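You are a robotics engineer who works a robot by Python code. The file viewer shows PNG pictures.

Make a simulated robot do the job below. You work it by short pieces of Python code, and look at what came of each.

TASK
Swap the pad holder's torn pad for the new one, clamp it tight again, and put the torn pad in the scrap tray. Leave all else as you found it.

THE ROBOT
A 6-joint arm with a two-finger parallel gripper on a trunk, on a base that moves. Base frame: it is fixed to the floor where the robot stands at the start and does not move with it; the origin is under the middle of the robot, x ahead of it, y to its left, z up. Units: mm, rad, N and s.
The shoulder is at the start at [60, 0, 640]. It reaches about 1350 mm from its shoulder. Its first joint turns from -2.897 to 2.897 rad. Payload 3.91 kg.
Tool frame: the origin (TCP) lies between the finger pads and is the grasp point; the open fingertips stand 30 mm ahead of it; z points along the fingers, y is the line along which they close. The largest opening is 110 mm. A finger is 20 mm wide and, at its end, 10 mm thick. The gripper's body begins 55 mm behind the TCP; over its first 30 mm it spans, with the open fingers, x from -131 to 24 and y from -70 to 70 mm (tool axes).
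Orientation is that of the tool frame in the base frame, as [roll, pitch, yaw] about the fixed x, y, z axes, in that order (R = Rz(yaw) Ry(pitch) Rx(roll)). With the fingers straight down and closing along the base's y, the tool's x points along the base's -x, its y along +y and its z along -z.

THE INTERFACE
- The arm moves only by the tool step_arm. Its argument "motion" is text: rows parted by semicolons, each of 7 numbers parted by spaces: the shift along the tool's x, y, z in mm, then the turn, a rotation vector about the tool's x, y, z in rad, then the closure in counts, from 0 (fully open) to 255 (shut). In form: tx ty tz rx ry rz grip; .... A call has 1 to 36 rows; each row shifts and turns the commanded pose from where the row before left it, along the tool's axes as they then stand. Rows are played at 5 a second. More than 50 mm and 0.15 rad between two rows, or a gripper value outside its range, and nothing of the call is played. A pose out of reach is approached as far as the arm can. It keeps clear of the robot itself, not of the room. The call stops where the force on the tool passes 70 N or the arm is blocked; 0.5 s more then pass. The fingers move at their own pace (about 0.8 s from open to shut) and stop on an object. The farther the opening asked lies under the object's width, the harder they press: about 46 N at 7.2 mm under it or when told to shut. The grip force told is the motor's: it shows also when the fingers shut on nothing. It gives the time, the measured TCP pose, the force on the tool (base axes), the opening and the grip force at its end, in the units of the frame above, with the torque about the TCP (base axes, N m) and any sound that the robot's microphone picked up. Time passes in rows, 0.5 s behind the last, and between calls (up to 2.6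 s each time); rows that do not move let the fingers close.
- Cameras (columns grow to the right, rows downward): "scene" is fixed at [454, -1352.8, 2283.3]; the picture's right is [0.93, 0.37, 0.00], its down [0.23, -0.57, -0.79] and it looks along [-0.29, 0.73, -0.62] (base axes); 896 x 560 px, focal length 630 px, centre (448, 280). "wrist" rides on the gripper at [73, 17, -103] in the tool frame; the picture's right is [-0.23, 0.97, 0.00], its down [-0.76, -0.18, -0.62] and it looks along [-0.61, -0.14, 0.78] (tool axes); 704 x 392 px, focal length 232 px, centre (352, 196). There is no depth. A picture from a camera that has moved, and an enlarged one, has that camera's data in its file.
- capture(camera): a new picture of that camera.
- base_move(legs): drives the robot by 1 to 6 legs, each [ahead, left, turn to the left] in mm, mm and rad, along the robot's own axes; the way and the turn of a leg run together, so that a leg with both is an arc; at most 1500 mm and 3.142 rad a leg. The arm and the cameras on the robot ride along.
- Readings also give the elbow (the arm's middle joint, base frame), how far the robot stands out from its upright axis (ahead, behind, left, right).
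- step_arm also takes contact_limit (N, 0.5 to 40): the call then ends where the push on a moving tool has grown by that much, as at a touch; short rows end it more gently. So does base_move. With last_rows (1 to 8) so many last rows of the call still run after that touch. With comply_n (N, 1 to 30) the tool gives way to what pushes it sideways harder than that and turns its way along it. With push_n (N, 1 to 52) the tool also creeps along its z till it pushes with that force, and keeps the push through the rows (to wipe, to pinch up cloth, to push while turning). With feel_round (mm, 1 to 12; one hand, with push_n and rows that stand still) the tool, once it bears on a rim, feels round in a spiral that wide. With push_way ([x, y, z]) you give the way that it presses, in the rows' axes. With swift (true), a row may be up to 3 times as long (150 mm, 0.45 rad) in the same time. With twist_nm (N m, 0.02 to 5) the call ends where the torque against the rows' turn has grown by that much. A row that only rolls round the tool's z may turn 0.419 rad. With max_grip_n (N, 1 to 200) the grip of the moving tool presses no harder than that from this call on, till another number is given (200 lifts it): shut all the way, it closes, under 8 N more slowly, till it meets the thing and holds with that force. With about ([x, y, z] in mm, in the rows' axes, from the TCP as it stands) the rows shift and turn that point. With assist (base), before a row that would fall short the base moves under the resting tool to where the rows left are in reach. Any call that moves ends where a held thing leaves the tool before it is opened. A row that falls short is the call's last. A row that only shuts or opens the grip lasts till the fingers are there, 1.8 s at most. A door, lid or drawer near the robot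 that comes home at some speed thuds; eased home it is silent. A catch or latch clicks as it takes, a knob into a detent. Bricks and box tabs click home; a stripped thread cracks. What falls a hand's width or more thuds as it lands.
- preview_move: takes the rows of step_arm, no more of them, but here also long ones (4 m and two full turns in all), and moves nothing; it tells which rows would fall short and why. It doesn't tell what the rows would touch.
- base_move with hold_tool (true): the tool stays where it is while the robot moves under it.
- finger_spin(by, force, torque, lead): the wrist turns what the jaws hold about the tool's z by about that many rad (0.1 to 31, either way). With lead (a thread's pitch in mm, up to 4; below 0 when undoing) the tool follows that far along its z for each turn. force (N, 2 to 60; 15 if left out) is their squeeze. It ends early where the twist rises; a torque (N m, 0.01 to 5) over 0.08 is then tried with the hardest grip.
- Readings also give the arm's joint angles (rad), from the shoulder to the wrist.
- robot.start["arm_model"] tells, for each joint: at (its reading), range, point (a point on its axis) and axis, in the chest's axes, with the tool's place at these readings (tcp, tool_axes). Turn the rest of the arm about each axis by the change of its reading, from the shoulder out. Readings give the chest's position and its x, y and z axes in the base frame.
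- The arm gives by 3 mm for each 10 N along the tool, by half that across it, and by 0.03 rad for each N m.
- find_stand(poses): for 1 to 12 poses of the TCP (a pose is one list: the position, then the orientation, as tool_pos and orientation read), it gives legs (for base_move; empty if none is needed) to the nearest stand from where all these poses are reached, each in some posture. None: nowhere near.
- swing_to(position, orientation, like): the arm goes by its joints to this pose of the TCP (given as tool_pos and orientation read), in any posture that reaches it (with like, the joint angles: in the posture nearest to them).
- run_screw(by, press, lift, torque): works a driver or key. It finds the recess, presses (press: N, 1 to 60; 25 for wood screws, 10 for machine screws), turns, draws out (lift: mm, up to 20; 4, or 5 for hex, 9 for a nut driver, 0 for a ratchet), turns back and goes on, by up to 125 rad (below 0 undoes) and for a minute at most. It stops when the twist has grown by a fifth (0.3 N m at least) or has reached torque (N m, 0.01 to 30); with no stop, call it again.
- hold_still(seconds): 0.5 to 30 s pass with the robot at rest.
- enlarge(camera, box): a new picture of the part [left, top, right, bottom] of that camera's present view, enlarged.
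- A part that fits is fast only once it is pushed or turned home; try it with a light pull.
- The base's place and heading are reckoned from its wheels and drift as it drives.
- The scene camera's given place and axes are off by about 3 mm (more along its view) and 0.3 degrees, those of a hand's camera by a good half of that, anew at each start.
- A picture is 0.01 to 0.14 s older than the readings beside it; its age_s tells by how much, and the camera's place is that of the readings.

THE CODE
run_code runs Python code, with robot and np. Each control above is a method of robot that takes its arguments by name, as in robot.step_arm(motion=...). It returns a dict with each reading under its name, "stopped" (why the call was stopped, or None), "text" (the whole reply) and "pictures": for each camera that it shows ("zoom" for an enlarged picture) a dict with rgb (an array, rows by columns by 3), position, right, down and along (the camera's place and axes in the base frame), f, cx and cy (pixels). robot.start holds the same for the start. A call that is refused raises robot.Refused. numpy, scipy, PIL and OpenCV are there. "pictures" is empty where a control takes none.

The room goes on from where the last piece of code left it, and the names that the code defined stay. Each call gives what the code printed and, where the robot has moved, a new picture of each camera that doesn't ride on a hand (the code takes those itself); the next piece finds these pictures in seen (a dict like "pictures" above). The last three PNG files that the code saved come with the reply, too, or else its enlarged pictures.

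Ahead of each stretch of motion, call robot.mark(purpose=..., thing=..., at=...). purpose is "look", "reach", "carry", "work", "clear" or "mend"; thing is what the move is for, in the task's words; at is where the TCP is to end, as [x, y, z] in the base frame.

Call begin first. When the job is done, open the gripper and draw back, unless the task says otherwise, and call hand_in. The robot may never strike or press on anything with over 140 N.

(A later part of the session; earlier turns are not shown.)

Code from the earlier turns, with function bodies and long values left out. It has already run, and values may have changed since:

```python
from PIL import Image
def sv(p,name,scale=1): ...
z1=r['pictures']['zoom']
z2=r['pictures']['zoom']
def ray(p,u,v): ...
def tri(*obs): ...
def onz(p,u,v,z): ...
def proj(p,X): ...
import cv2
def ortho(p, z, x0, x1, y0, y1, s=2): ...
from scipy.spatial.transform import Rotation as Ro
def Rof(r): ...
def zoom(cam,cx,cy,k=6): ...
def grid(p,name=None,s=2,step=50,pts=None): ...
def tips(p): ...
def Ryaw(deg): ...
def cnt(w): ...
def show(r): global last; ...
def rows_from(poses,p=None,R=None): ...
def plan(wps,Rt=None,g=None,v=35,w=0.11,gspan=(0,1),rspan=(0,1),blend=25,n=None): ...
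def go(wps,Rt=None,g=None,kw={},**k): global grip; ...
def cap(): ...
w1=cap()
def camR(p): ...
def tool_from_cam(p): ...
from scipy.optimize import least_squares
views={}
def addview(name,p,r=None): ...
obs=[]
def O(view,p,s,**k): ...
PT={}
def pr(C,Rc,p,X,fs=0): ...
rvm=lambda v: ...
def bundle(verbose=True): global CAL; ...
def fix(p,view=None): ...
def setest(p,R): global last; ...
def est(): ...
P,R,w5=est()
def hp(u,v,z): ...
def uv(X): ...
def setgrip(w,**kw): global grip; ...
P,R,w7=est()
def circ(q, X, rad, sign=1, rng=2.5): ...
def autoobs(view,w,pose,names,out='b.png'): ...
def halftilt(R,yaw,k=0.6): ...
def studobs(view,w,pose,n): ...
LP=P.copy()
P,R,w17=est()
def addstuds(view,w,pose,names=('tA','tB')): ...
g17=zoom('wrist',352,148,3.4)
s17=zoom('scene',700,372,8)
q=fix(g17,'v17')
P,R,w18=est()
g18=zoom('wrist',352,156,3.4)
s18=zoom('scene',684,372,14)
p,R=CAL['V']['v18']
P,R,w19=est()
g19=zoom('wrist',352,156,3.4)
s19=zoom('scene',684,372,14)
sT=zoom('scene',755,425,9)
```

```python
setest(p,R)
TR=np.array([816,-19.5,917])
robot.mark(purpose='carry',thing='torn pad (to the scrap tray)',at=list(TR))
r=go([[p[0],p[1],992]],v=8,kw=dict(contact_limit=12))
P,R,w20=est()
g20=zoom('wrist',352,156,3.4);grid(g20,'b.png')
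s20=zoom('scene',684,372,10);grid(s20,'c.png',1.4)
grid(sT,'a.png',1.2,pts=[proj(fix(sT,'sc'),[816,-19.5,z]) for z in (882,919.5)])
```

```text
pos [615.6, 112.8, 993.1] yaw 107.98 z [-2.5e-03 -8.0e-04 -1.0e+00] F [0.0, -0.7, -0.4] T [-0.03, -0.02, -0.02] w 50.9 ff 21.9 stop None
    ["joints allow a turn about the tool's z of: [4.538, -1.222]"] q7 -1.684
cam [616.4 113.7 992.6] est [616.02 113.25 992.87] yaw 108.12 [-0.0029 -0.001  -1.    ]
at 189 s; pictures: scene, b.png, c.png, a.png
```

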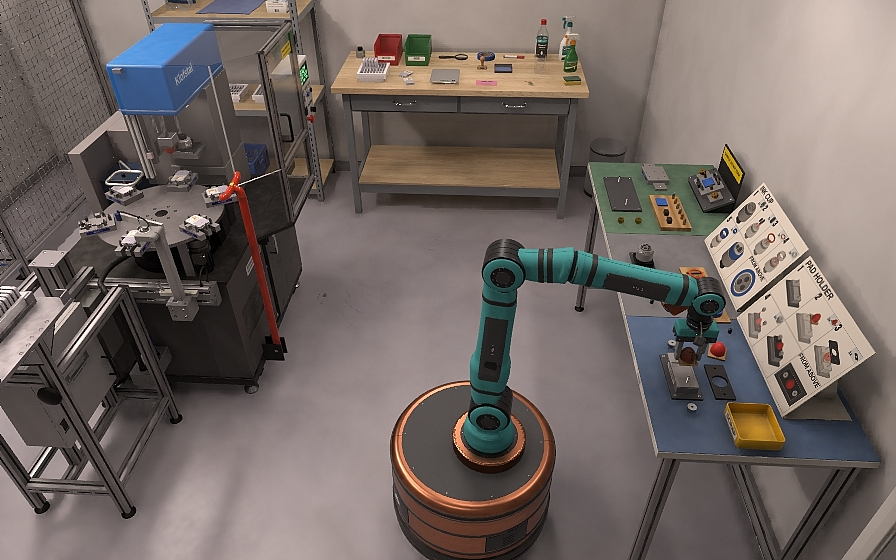

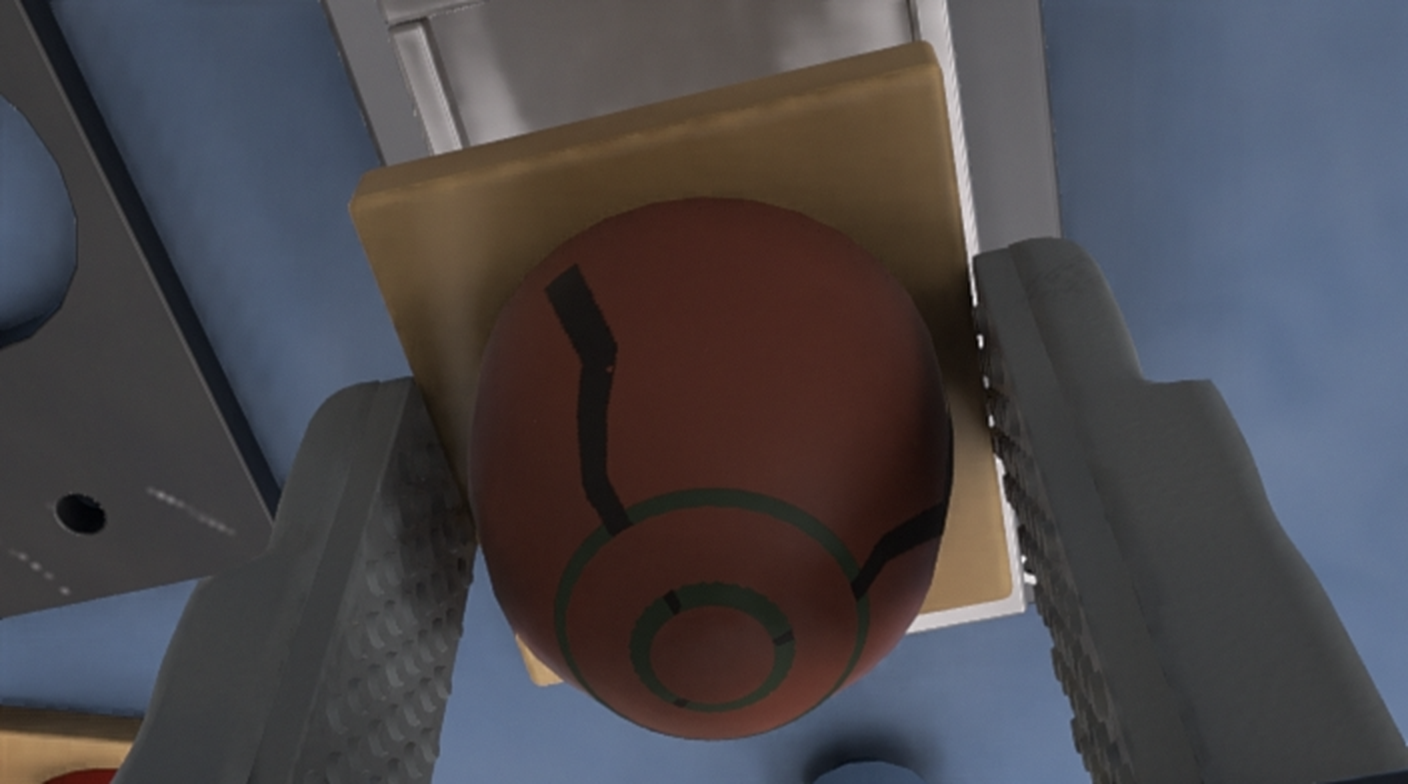

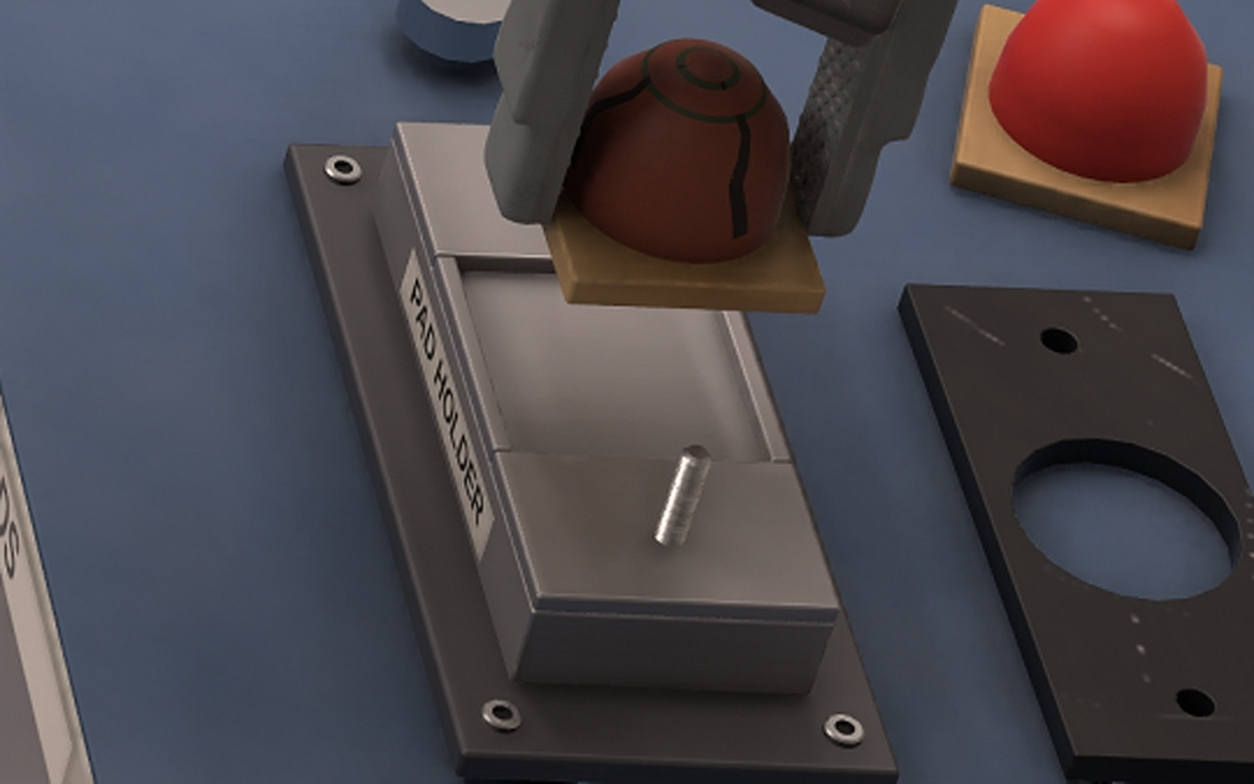

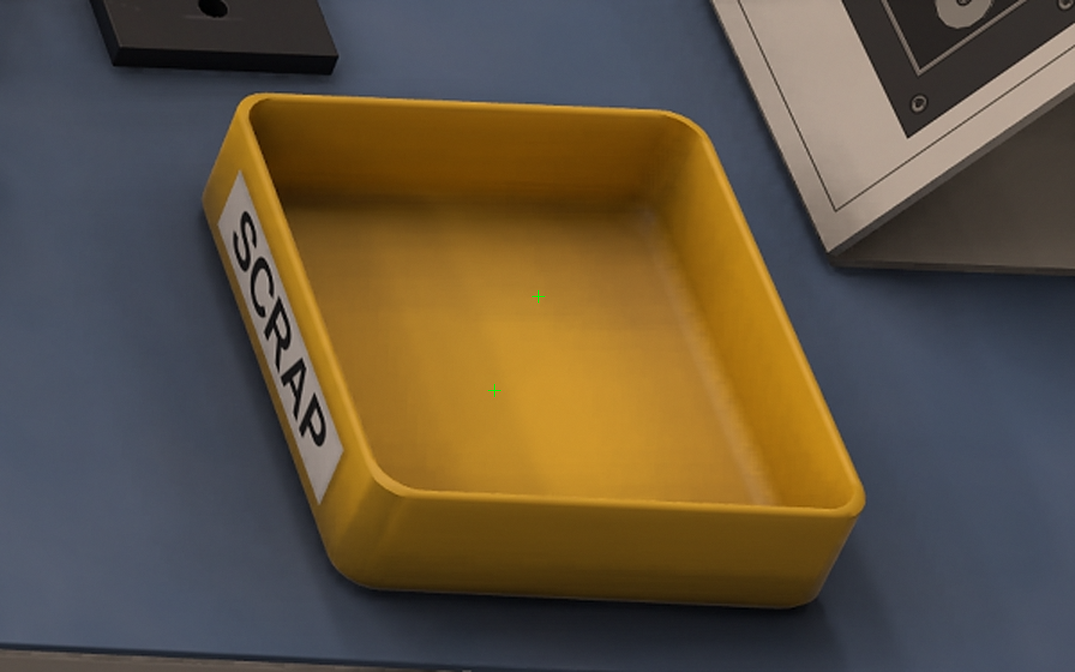

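```python
setest(P,R)
r=go([[816,-19.5,990],[816,-19.5,925]],Ryaw(108.1),v=28,blend=30)
P,R,_=est();setest(P,R)
r=go([[P[0],P[1],911]],n=4,kw=dict(contact_limit=3))
P,R,w21=est()
grid(w21,'a.png')
grid(zoom('scene',755,415,8),'c.png',1.2)
bundle(False)
for n in('pa','pb','pc','pd'):print(n,PT[n].round(2))
for a,b in [('pa','pb'),('pd','pc'),('pa','pd'),('pb','pc')]:
    d=PT[b]-PT[a];print(a,b,np.linalg.norm(d).round(2),np.degrees(np.arctan2(d[1],d[0])).round(2))
NP=np.mean([PT[n] for n in('pa','pb','pc','pd')],0);print(NP,uv(NP))
print('board',[uv(tri((fix(z1,'sc'),*a),(fix(w,vn),b[0]/2,b[1]/2))[0]) for a,w,vn,b in [((402,229),w5,'v5',(99,489)),((543,537),w7,'v7',(207,418))]])
```

```text
pos [813.6, -21.3, 924.1] yaw 108.04 z [ 9.0e-04  2.4e-03 -1.0e+00] F [0.0, -0.3, 0.2] T [-0.01, -0.03, 0.0] w 50.9 ff 22.0 stop None
    ["joints allow a turn about the tool's z of: [4.887, -1.047]"] q7 -1.916
cam [815.1 -20.3 924.8] est [814.36 -20.81 924.46] yaw 108.01 [ 0.0011  0.0037 -1.    ]
pos [814.6, -20.4, 918.8] yaw 108.04 z [ 1.5e-03  5.0e-04 -1.0e+00] F [-1.0, 0.8, 1.2] T [-0.06, 0.05, -0.01] w 50.9 ff 21.7 stop stopped in row 4: the force on the tool changed by as much as was asked; the commanded pose now lies on the row's line, as far along as the tool got
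    ["joints allow a turn about the tool's z of: [4.887, -1.047]", "stopped in row 4: the force on the tool changed by as much as was asked; the commanded pose now lies on the row's line, as far along as the tool got"] q7 -1.913
cam [814.3 -20.2 919.5] est [814.45 -20.29 919.15] yaw 108.05 [ 0.0011  0.002  -1.    ]
pa [684.24 233.14 887.38]
pb [735.78 231.19 887.36]
pc [738.17 286.52 887.36]
pd [686.73 288.49 887.39]
pa pb 51.57 -2.16
pd pc 51.48 -2.19
pa pd 55.4 87.43
pb pc 55.38 87.53
[711.23002246 259.83231187 887.37021856] [136.42 109.03 887.37]
board [array([243.7 , 271.81, 888.6 ]), array([ 249.72, -141.85,  884.9 ])]
at 194 s; pictures: scene, a.png, c.png
```

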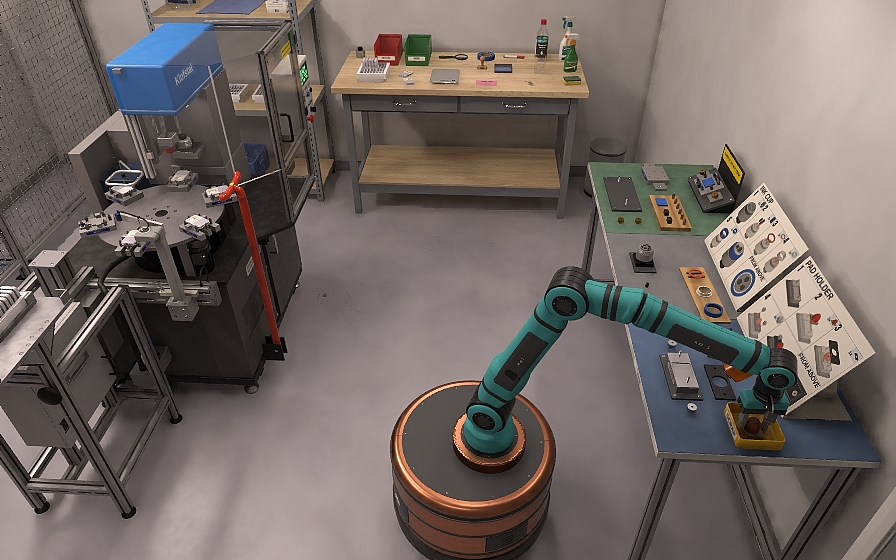

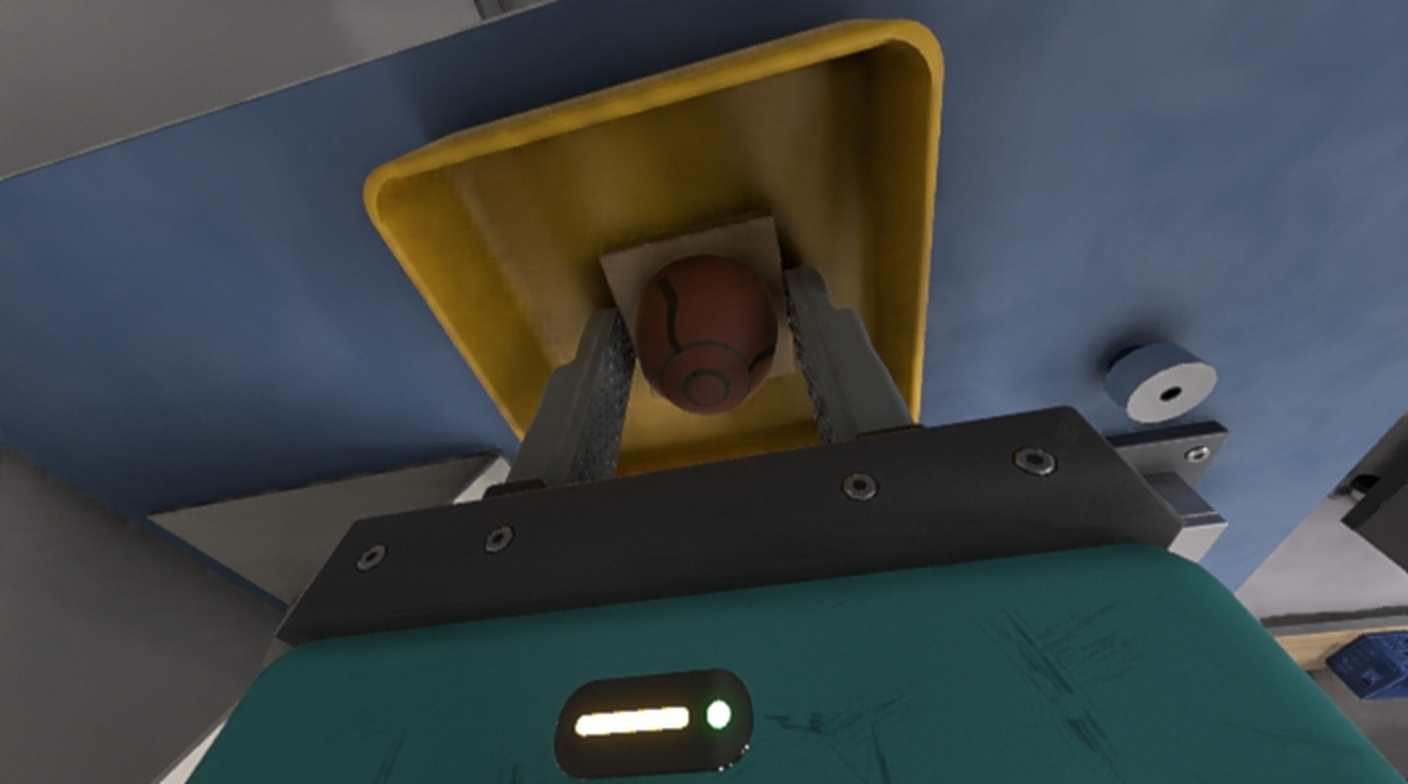

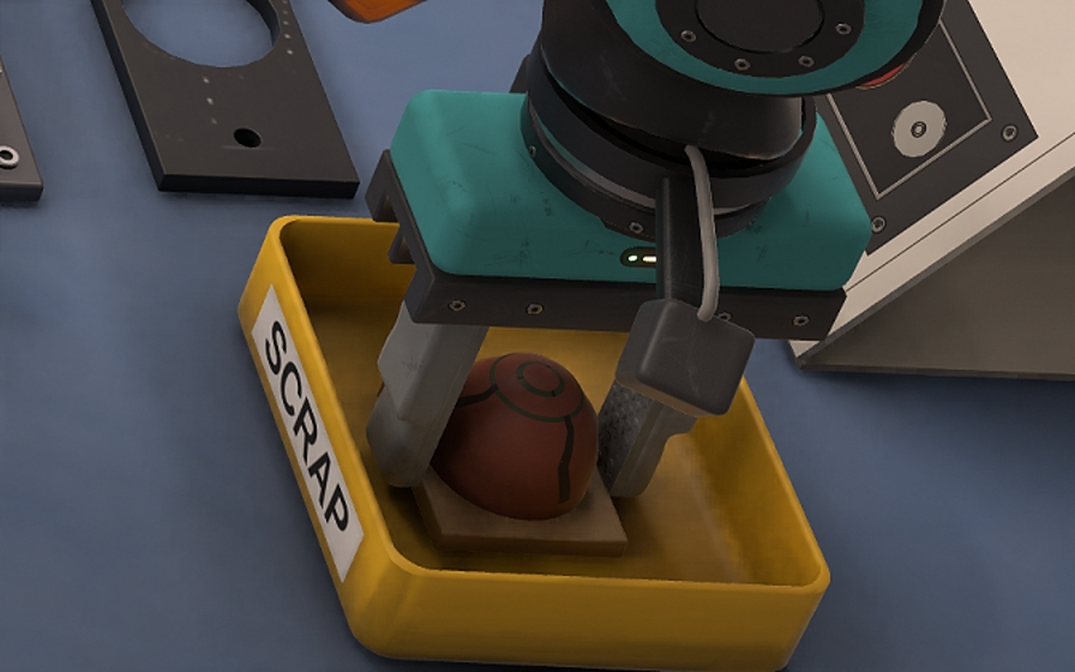

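```python
robot.mark(purpose='clear',thing='torn pad',at=[P[0],P[1],985])
setgrip(64);setest(P,R)
robot.mark(purpose='reach',thing='new pad',at=[NP[0],NP[1],914.8])
r=go([[P[0],P[1],988],[NP[0]+0.8,NP[1],988],[NP[0]+0.8,NP[1],930]],Ryaw(87.7),v=32,blend=24,rspan=(0.2,0.85))
P,R,w22=est();addview('v22',w22)
autoobs('v22',w22,(P,R),['s3','s4'],out=None)
grid(w22,'a.png')
g22=zoom('wrist',352,148,3.4);grid(g22,'b.png',pts=[proj(fix(g22,(P,R)),PT[n]) for n in('pa','pb','pc','pd')])
grid(zoom('scene',716,350,10),'c.png',1.2)
```

```text
pos [814.3, -20.1, 918.4] yaw 108.04 z [-6.e-04 -2.e-04 -1.e+00] F [0.5, -0.4, -0.1] T [0.0, 0.03, 0.0] w 64.2 ff 0.1 stop None
    ['mean force: [-0.16, 0.05, 0.78]', "joints allow a turn about the tool's z of: [4.887, -1.047]"] q7 -1.913
pos [714.6, 261.4, 929.8] yaw 87.52 z [-5.e-04  1.e-03 -1.e+00] F [-0.7, 0.1, -0.4] T [-0.04, -0.02, -0.01] w 64.2 ff 0.1 stop None
    ["joints allow a turn about the tool's z of: [4.014, -1.745]"] q7 -1.147
cam [713.8 262.  929.9] est [714.19 261.69 929.87] yaw 87.59 [ 2.e-04  6.e-04 -1.e+00]
at 198 s; pictures: scene, a.png, b.png, c.png
```

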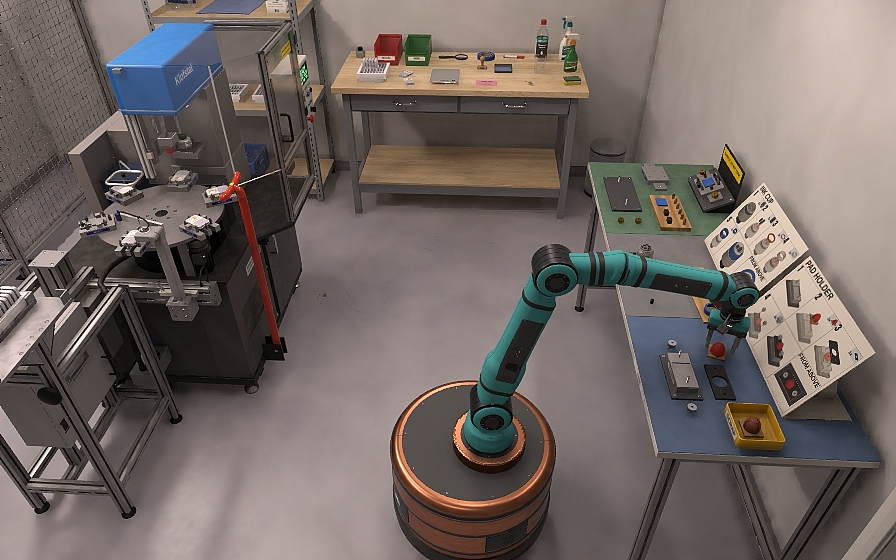

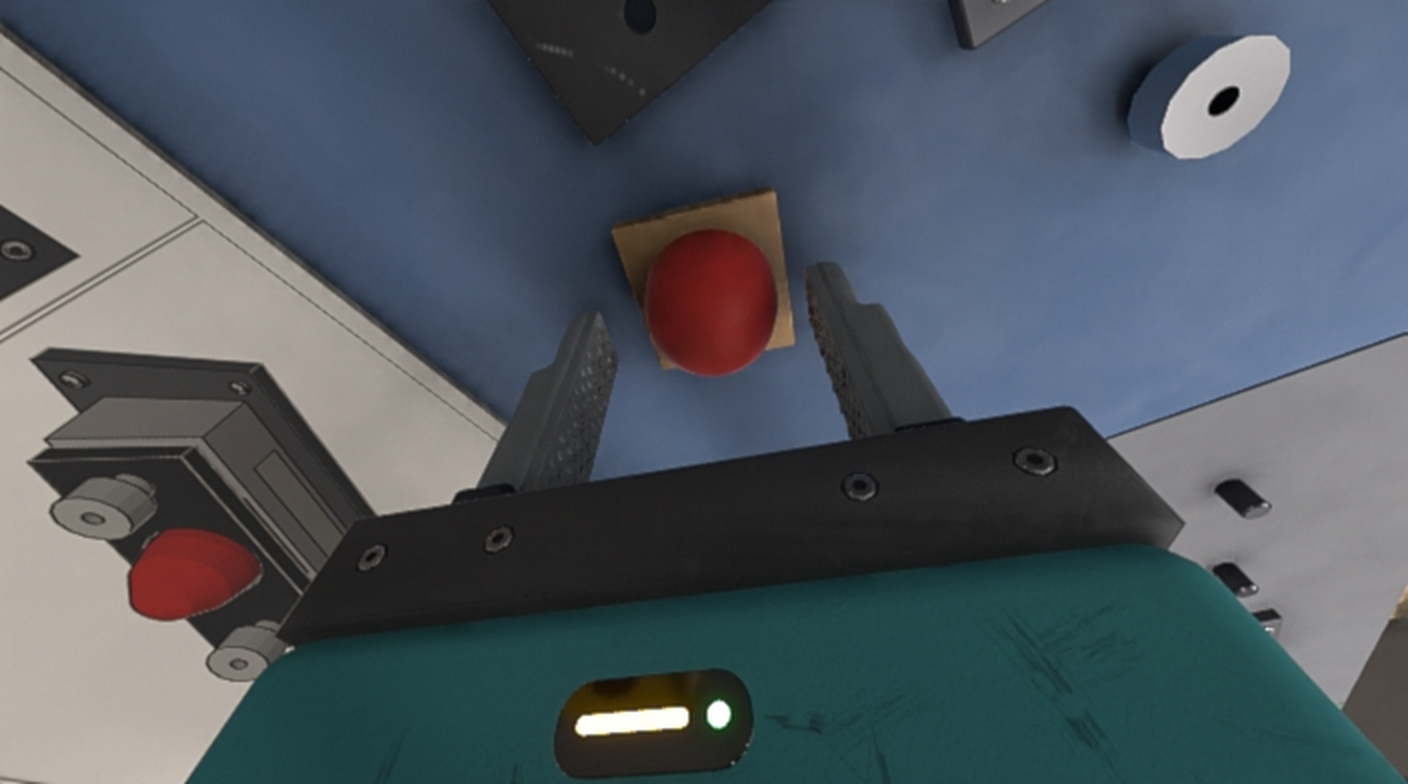

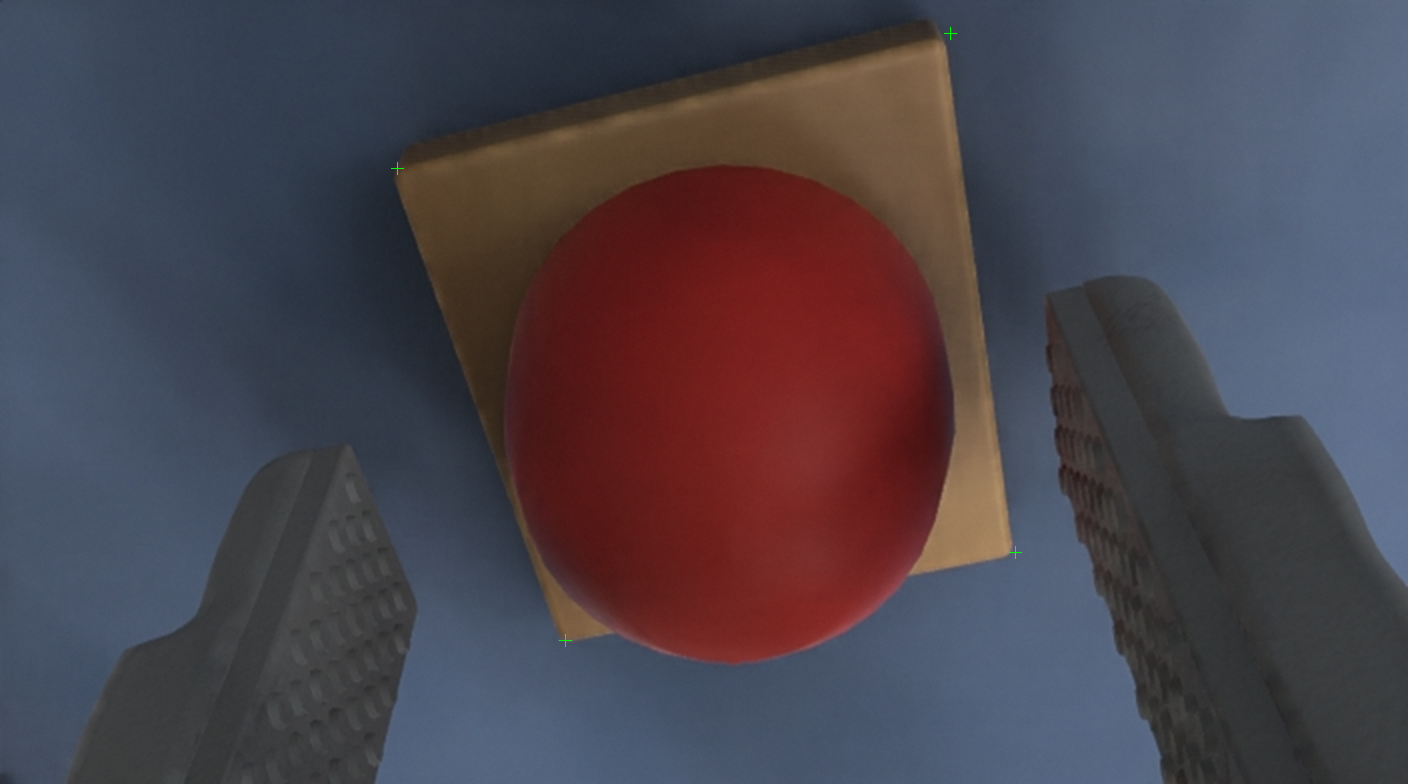

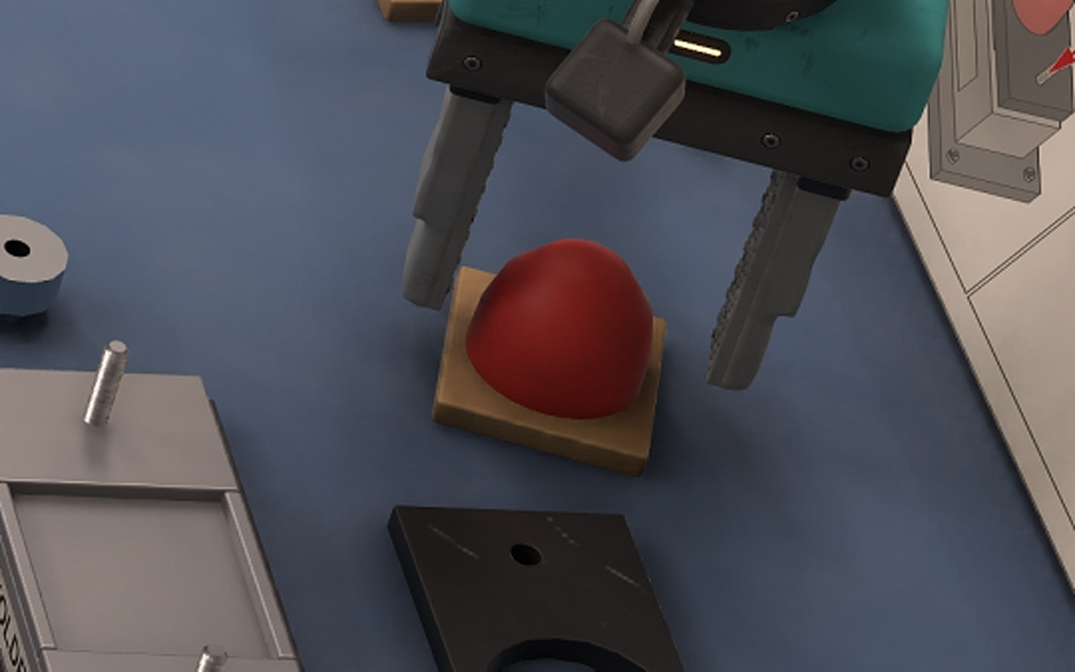

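```python
def padpose(z,pts,W=51.4,L=55.6):
    # pad's top face in the tool frame; corners pa,pb,pc,pd
    C=np.array([[L/2,W/2,0],[L/2,-W/2,0],[-L/2,-W/2,0],[-L/2,W/2,0]])
    def res(x):
        X=C@rvm([0,0,x[3]]).T+x[:3]
        return np.concatenate([pr(CAL['m'],CAL['M'],z,X[i],CAL['fw'])-np.array(pts[i])/2 for i in range(4)])
    s=least_squares(res,[0,0,30,0]);return s.x,np.abs(s.fun).max()
xo,e=padpose(g20,[(942,61),(347,207),(535,686),(1013,597)]);print(xo,e)
xn,e=padpose(g22,[(945,38),(394,172),(563,643),(1013,556)]);print(xn,e)
tgt=P+R@(xn[:3]-[0,0,xo[2]]);print(tgt)
setest(P,R)
r=go([tgt+[0,0,6],tgt],None,cnt(60),v=8,blend=4)
P,R,w23=est()
g23=zoom('wrist',352,156,3.4);grid(g23,'b.png',pts=[np.array(x)/2 for x in [(942,61),(347,207),(535,686),(1013,597)]])
grid(zoom('scene',716,350,12),'c.png',1.2)
```

```text
[ 9.85071686e-02  9.66281222e-02  2.74245052e+01 -3.27021945e-03] 1.9379131836170416
[ 1.65614144e+00  2.50235317e+00  4.24786119e+01 -1.62394215e-03] 0.3494132846675484
[711.62205194 260.15417597 914.81495051]
pos [712.2, 260.3, 914.1] yaw 87.52 z [-6.e-04 -1.e-03 -1.e+00] F [-0.3, -0.3, -0.5] T [-0.01, -0.01, -0.01] w 61.2 ff 0.1 stop None
    ["joints allow a turn about the tool's z of: [4.014, -1.745]"] q7 -1.147
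cam [712.8 262.  912.2] est [712.52 261.17 913.17] yaw 87.56 [-3.e-04 -9.e-04 -1.e+00]
at 199 s; pictures: scene, b.png, c.png
```

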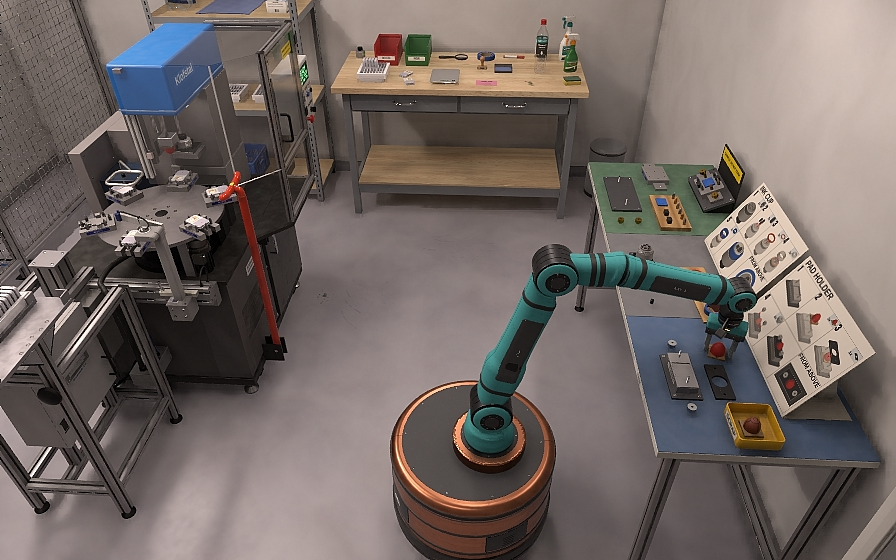

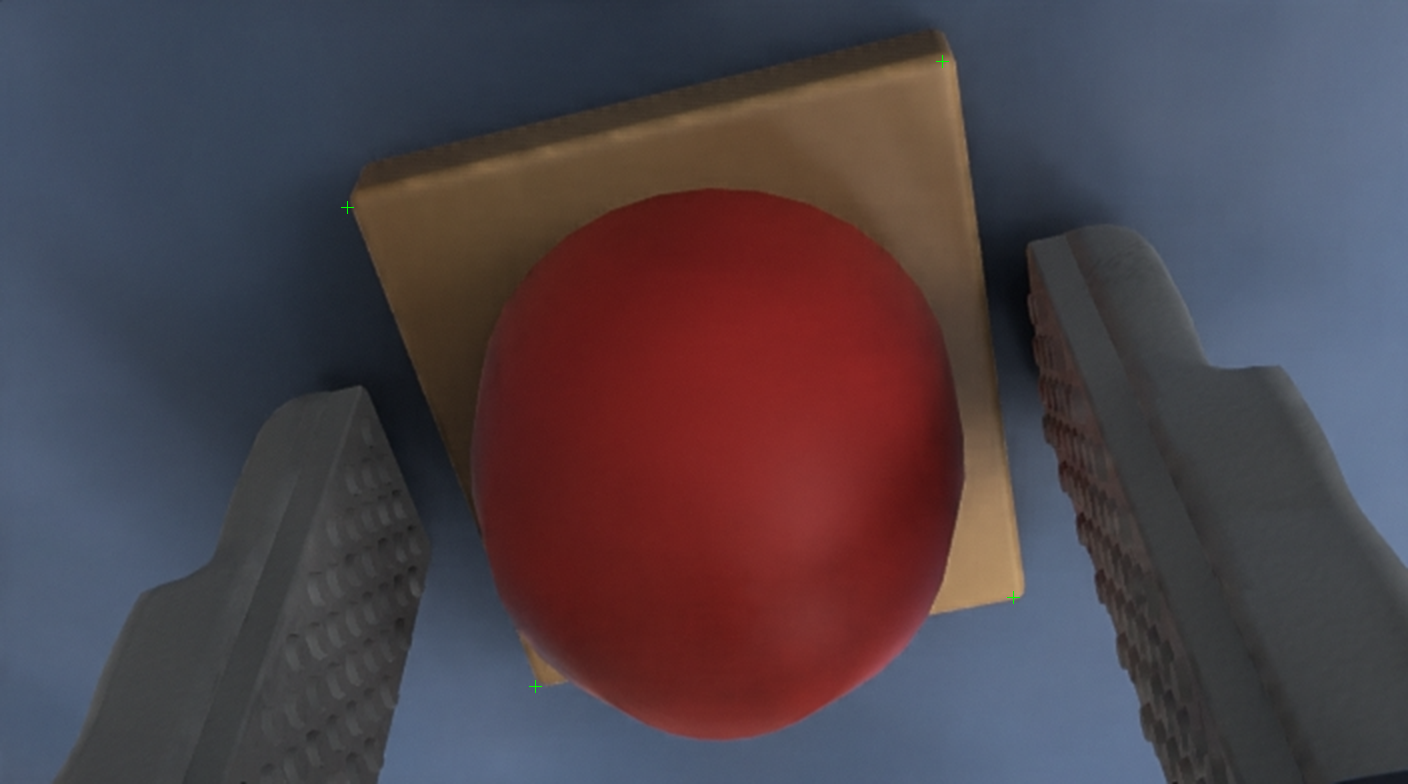

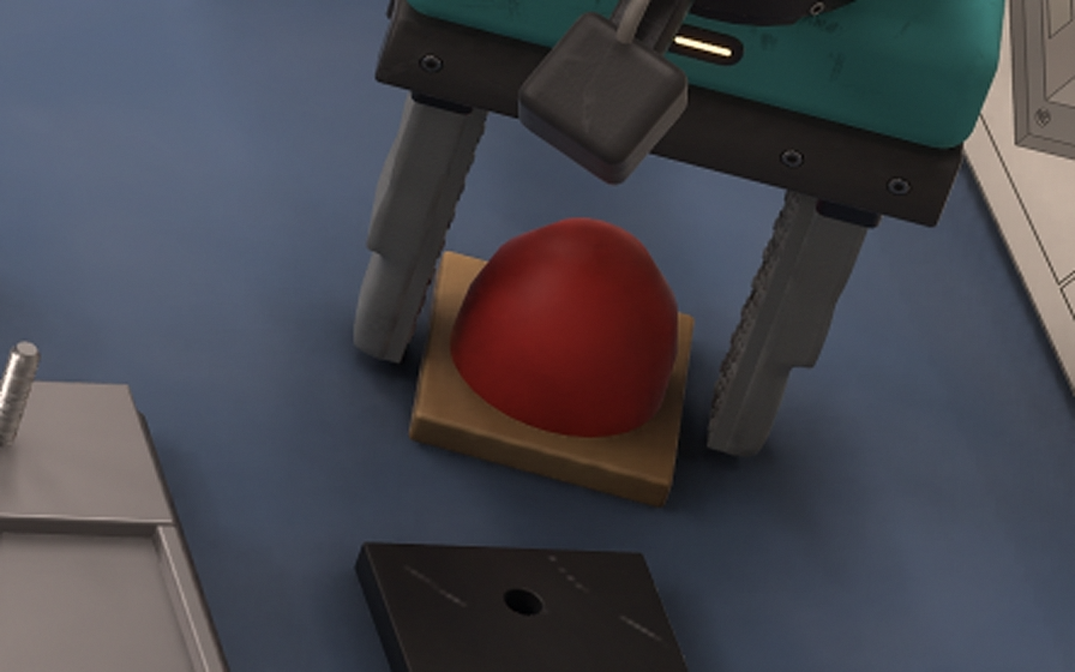

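```python
print(padpose(g23,[(955,50),(350,196),(540,686),(1025,596)]))
grip=255
r=show(robot.step_arm(motion='0 0 0 0 0 0 255',max_grip_n=25))
assert 49<r['width']<53
setest(np.array([712.3,261.1,913.6]),R)
robot.mark(purpose='carry',thing='new pad (into the holder pocket)',at=list(hp(0,1,945)))
r=go([[712.3,261.1,998],hp(0,1,998),hp(0,1,957)],Ryaw(108.15),v=22,blend=24,rspan=(0.15,0.8))
P,R,w24=est();addview('v24',w24);autoobs('v24',w24,(P,R),['s2'],out=None);addstuds('v24',w24,(P,R))
g24=zoom('wrist',352,156,3.4);grid(g24,'b.png',pts=[proj(fix(g24,(P,R)),PT['s3'])])
s24=zoom('scene',684,372,12);grid(s24,'c.png',1.4)
print(uv(P))
```

```text
(array([ 1.38829696e+00,  1.15925252e+00,  2.56809119e+01, -1.98393374e-03]), np.float64(1.133054432734042))
pos [712.5, 260.1, 914.5] yaw 87.58 z [-1.6e-03 -9.0e-04 -1.0e+00] F [0.1, -1.2, 1.2] T [0.02, -0.01, 0.0] w 51.5 ff 21.6 stop None
    ['mean force: [-0.37, -0.26, 0.21]', "joints allow a turn about the tool's z of: [4.014, -1.745]"] q7 -1.147
pos [613.7, 113.9, 959.0] yaw 108.04 z [-0.      0.0052 -1.    ] F [0.1, -0.5, -0.9] T [0.02, -0.02, 0.0] w 50.9 ff 21.6 stop None
    ["joints allow a turn about the tool's z of: [4.538, -1.222]"] q7 -1.688
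cam [614.4 114.9 958.4] est [614.04 114.41 958.72] yaw 108.17 [-2.0e-04  5.7e-03 -1.0e+00]
s2 [0.14 1.02 0.  ] r 2.01 frac 1.00 True
tA [0.21 0.98 0.  ] 2.0092092350600708 1.0
tB [0.27 0.86 0.  ] 2.0581274112830963 1.0
[ -1.17   1.01 958.72]
at 203 s; pictures: scene, t.png, b.png, c.png
```

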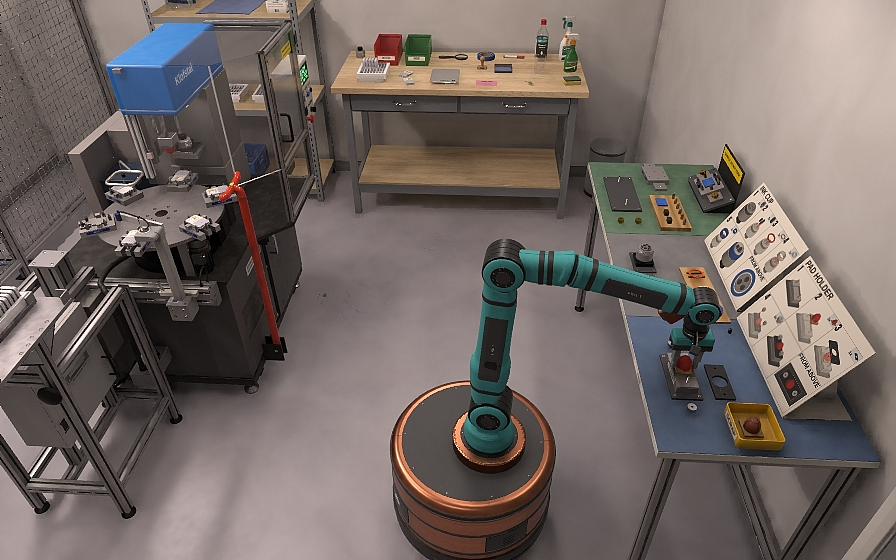

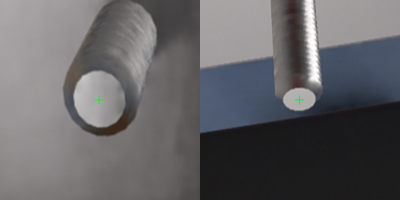

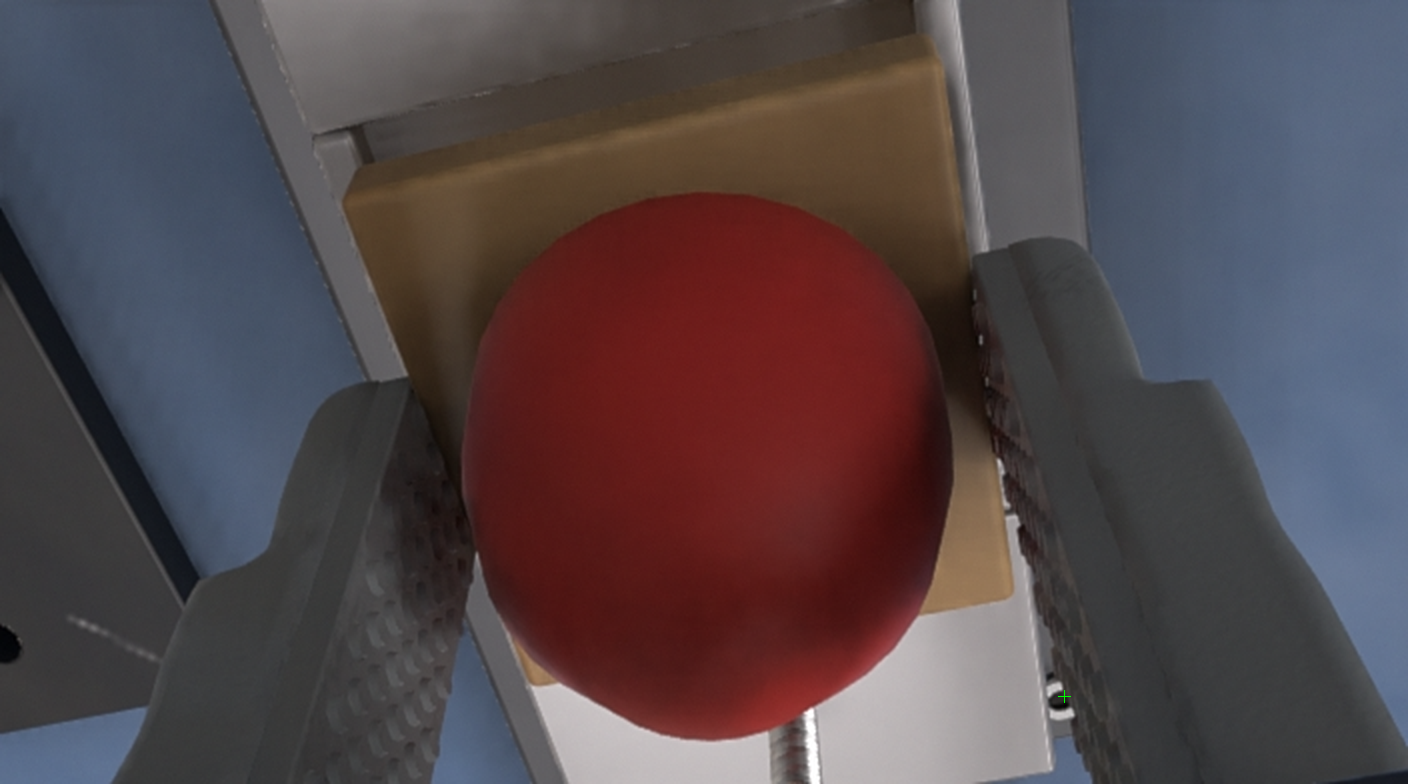

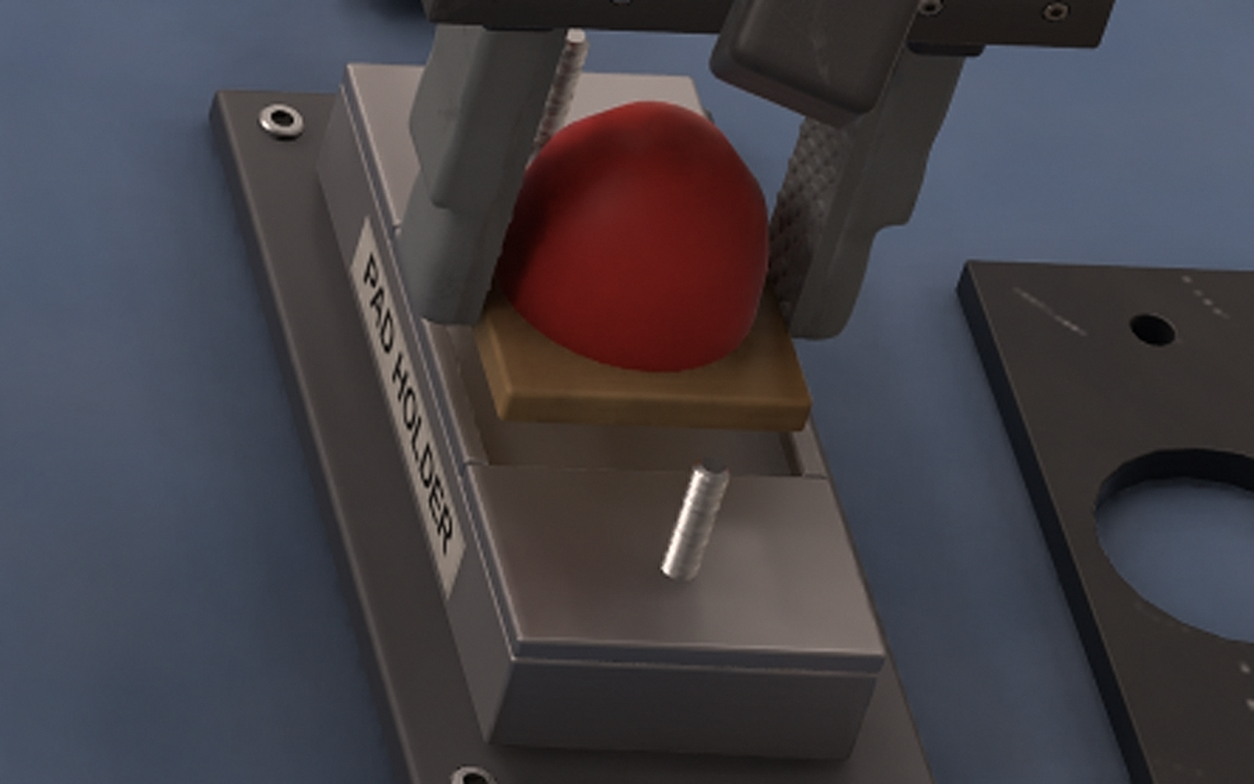

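```python
def locate(view):
    # tool pose of one view against the fixed holder points
    w=views[view];ob=[o for o in obs if o[0]==view]
    def res(d):
        p=w['pc']+d[:3];R=rvm(d[3:]/1000)@w['Rc']
        r=[(p-w['pc'])/0.6,(p-w['pr'])/0.6,d[3:],Ro.from_matrix(R@w['Rr'].T).as_rotvec()/0.0015]
        for _,z,n,u,v in ob: r.append(pr(p+R@CAL['m'],R@CAL['M'],z,PT[n],CAL['fw'])-[u,v])
        return np.concatenate(r)
    s=least_squares(res,np.zeros(6));d=s.x;CAL['V'][view]=(w['pc']+d[:3],rvm(d[3:]/1000)@w['Rc'])
    p,R=CAL['V'][view];print(view,'uv',uv(p),'yaw %.2f'%np.degrees(np.arctan2(-R[1,0],-R[0,0])),R[:,2].round(4),'chi2 %.1f'%(2*s.cost));return p,R
np.set_printoptions(suppress=True)
H=(PT['tA']+PT['tB']+PT['nA']+PT['nB'])/4;H[2]=0;print({n:uv(PT[n]) for n in('tA','tB','nA','nB','s1','s2','s3','s4')})
p,R=locate('v24')
xn,e=padpose(g24,[(942,55),(342,201),(531,686),(1014,596)]);print(xn,e)
off=np.array([xn[0],xn[1],xn[2]+8])
c=p+R@off;print('pad bottom',uv(c))
setest(p,R)
r=go([p+hp(0,0,917)-c],None,n=3)
P,R,w25=est();addview('v25',w25);autoobs('v25',w25,(P,R),['s2'],out=None);addstuds('v25',w25,(P,R),['tA'])
p,R=locate('v25');print('pad bottom',uv(p+R@off))
g25=zoom('wrist',352,156,3.4);grid(g25,'b.png')
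s25=zoom('scene',684,372,12);grid(s25,'c.png',1.4)
```

```text
{'tA': array([  0.03, -51.96, 941.29]), 'tB': array([ -0.09,  51.88, 941.28]), 'nA': array([  0.03, -52.  , 945.8 ]), 'nB': array([  0.02,  52.08, 945.78]), 's1': array([-34.87, -79.93, 889.85]), 's2': array([ 35.14, -79.91, 889.9 ]), 's3': array([-35.  ,  80.17, 889.81]), 's4': array([ 35.1 ,  80.16, 889.85])}
v24 uv [ -1.48   0.16 958.86] yaw 108.17 [-0.0001  0.0055 -1.    ] chi2 12.4
[ 0.95895984  0.10030285 26.45560075 -0.00194908] 1.670977437670615
pad bottom [ -1.52  -0.62 924.4 ]
pos [614.2, 113.7, 949.3] yaw 108.04 z [-0.      0.0052 -1.    ] F [0.6, 0.5, 0.0] T [0.0, 0.05, -0.02] w 50.9 ff 22.4 stop None
    ["joints allow a turn about the tool's z of: [4.538, -1.222]"] q7 -1.686
cam [615.6 115.  950.2] est [614.88 114.33 949.74] yaw 108.10 [ 0.0008  0.0053 -1.    ]
s2 [-0.4  -0.42  0.  ] r 2.01 frac 1.00 True
tA [-0.31 -0.43  0.  ] 1.9824167346501071 0.8444444444444444
v25 uv [  0.2    0.98 949.94] yaw 108.11 [ 0.001   0.0053 -1.    ] chi2 8.7
pad bottom [  0.19   0.19 915.48]
at 204 s; pictures: scene, t.png, b.png, c.png
```

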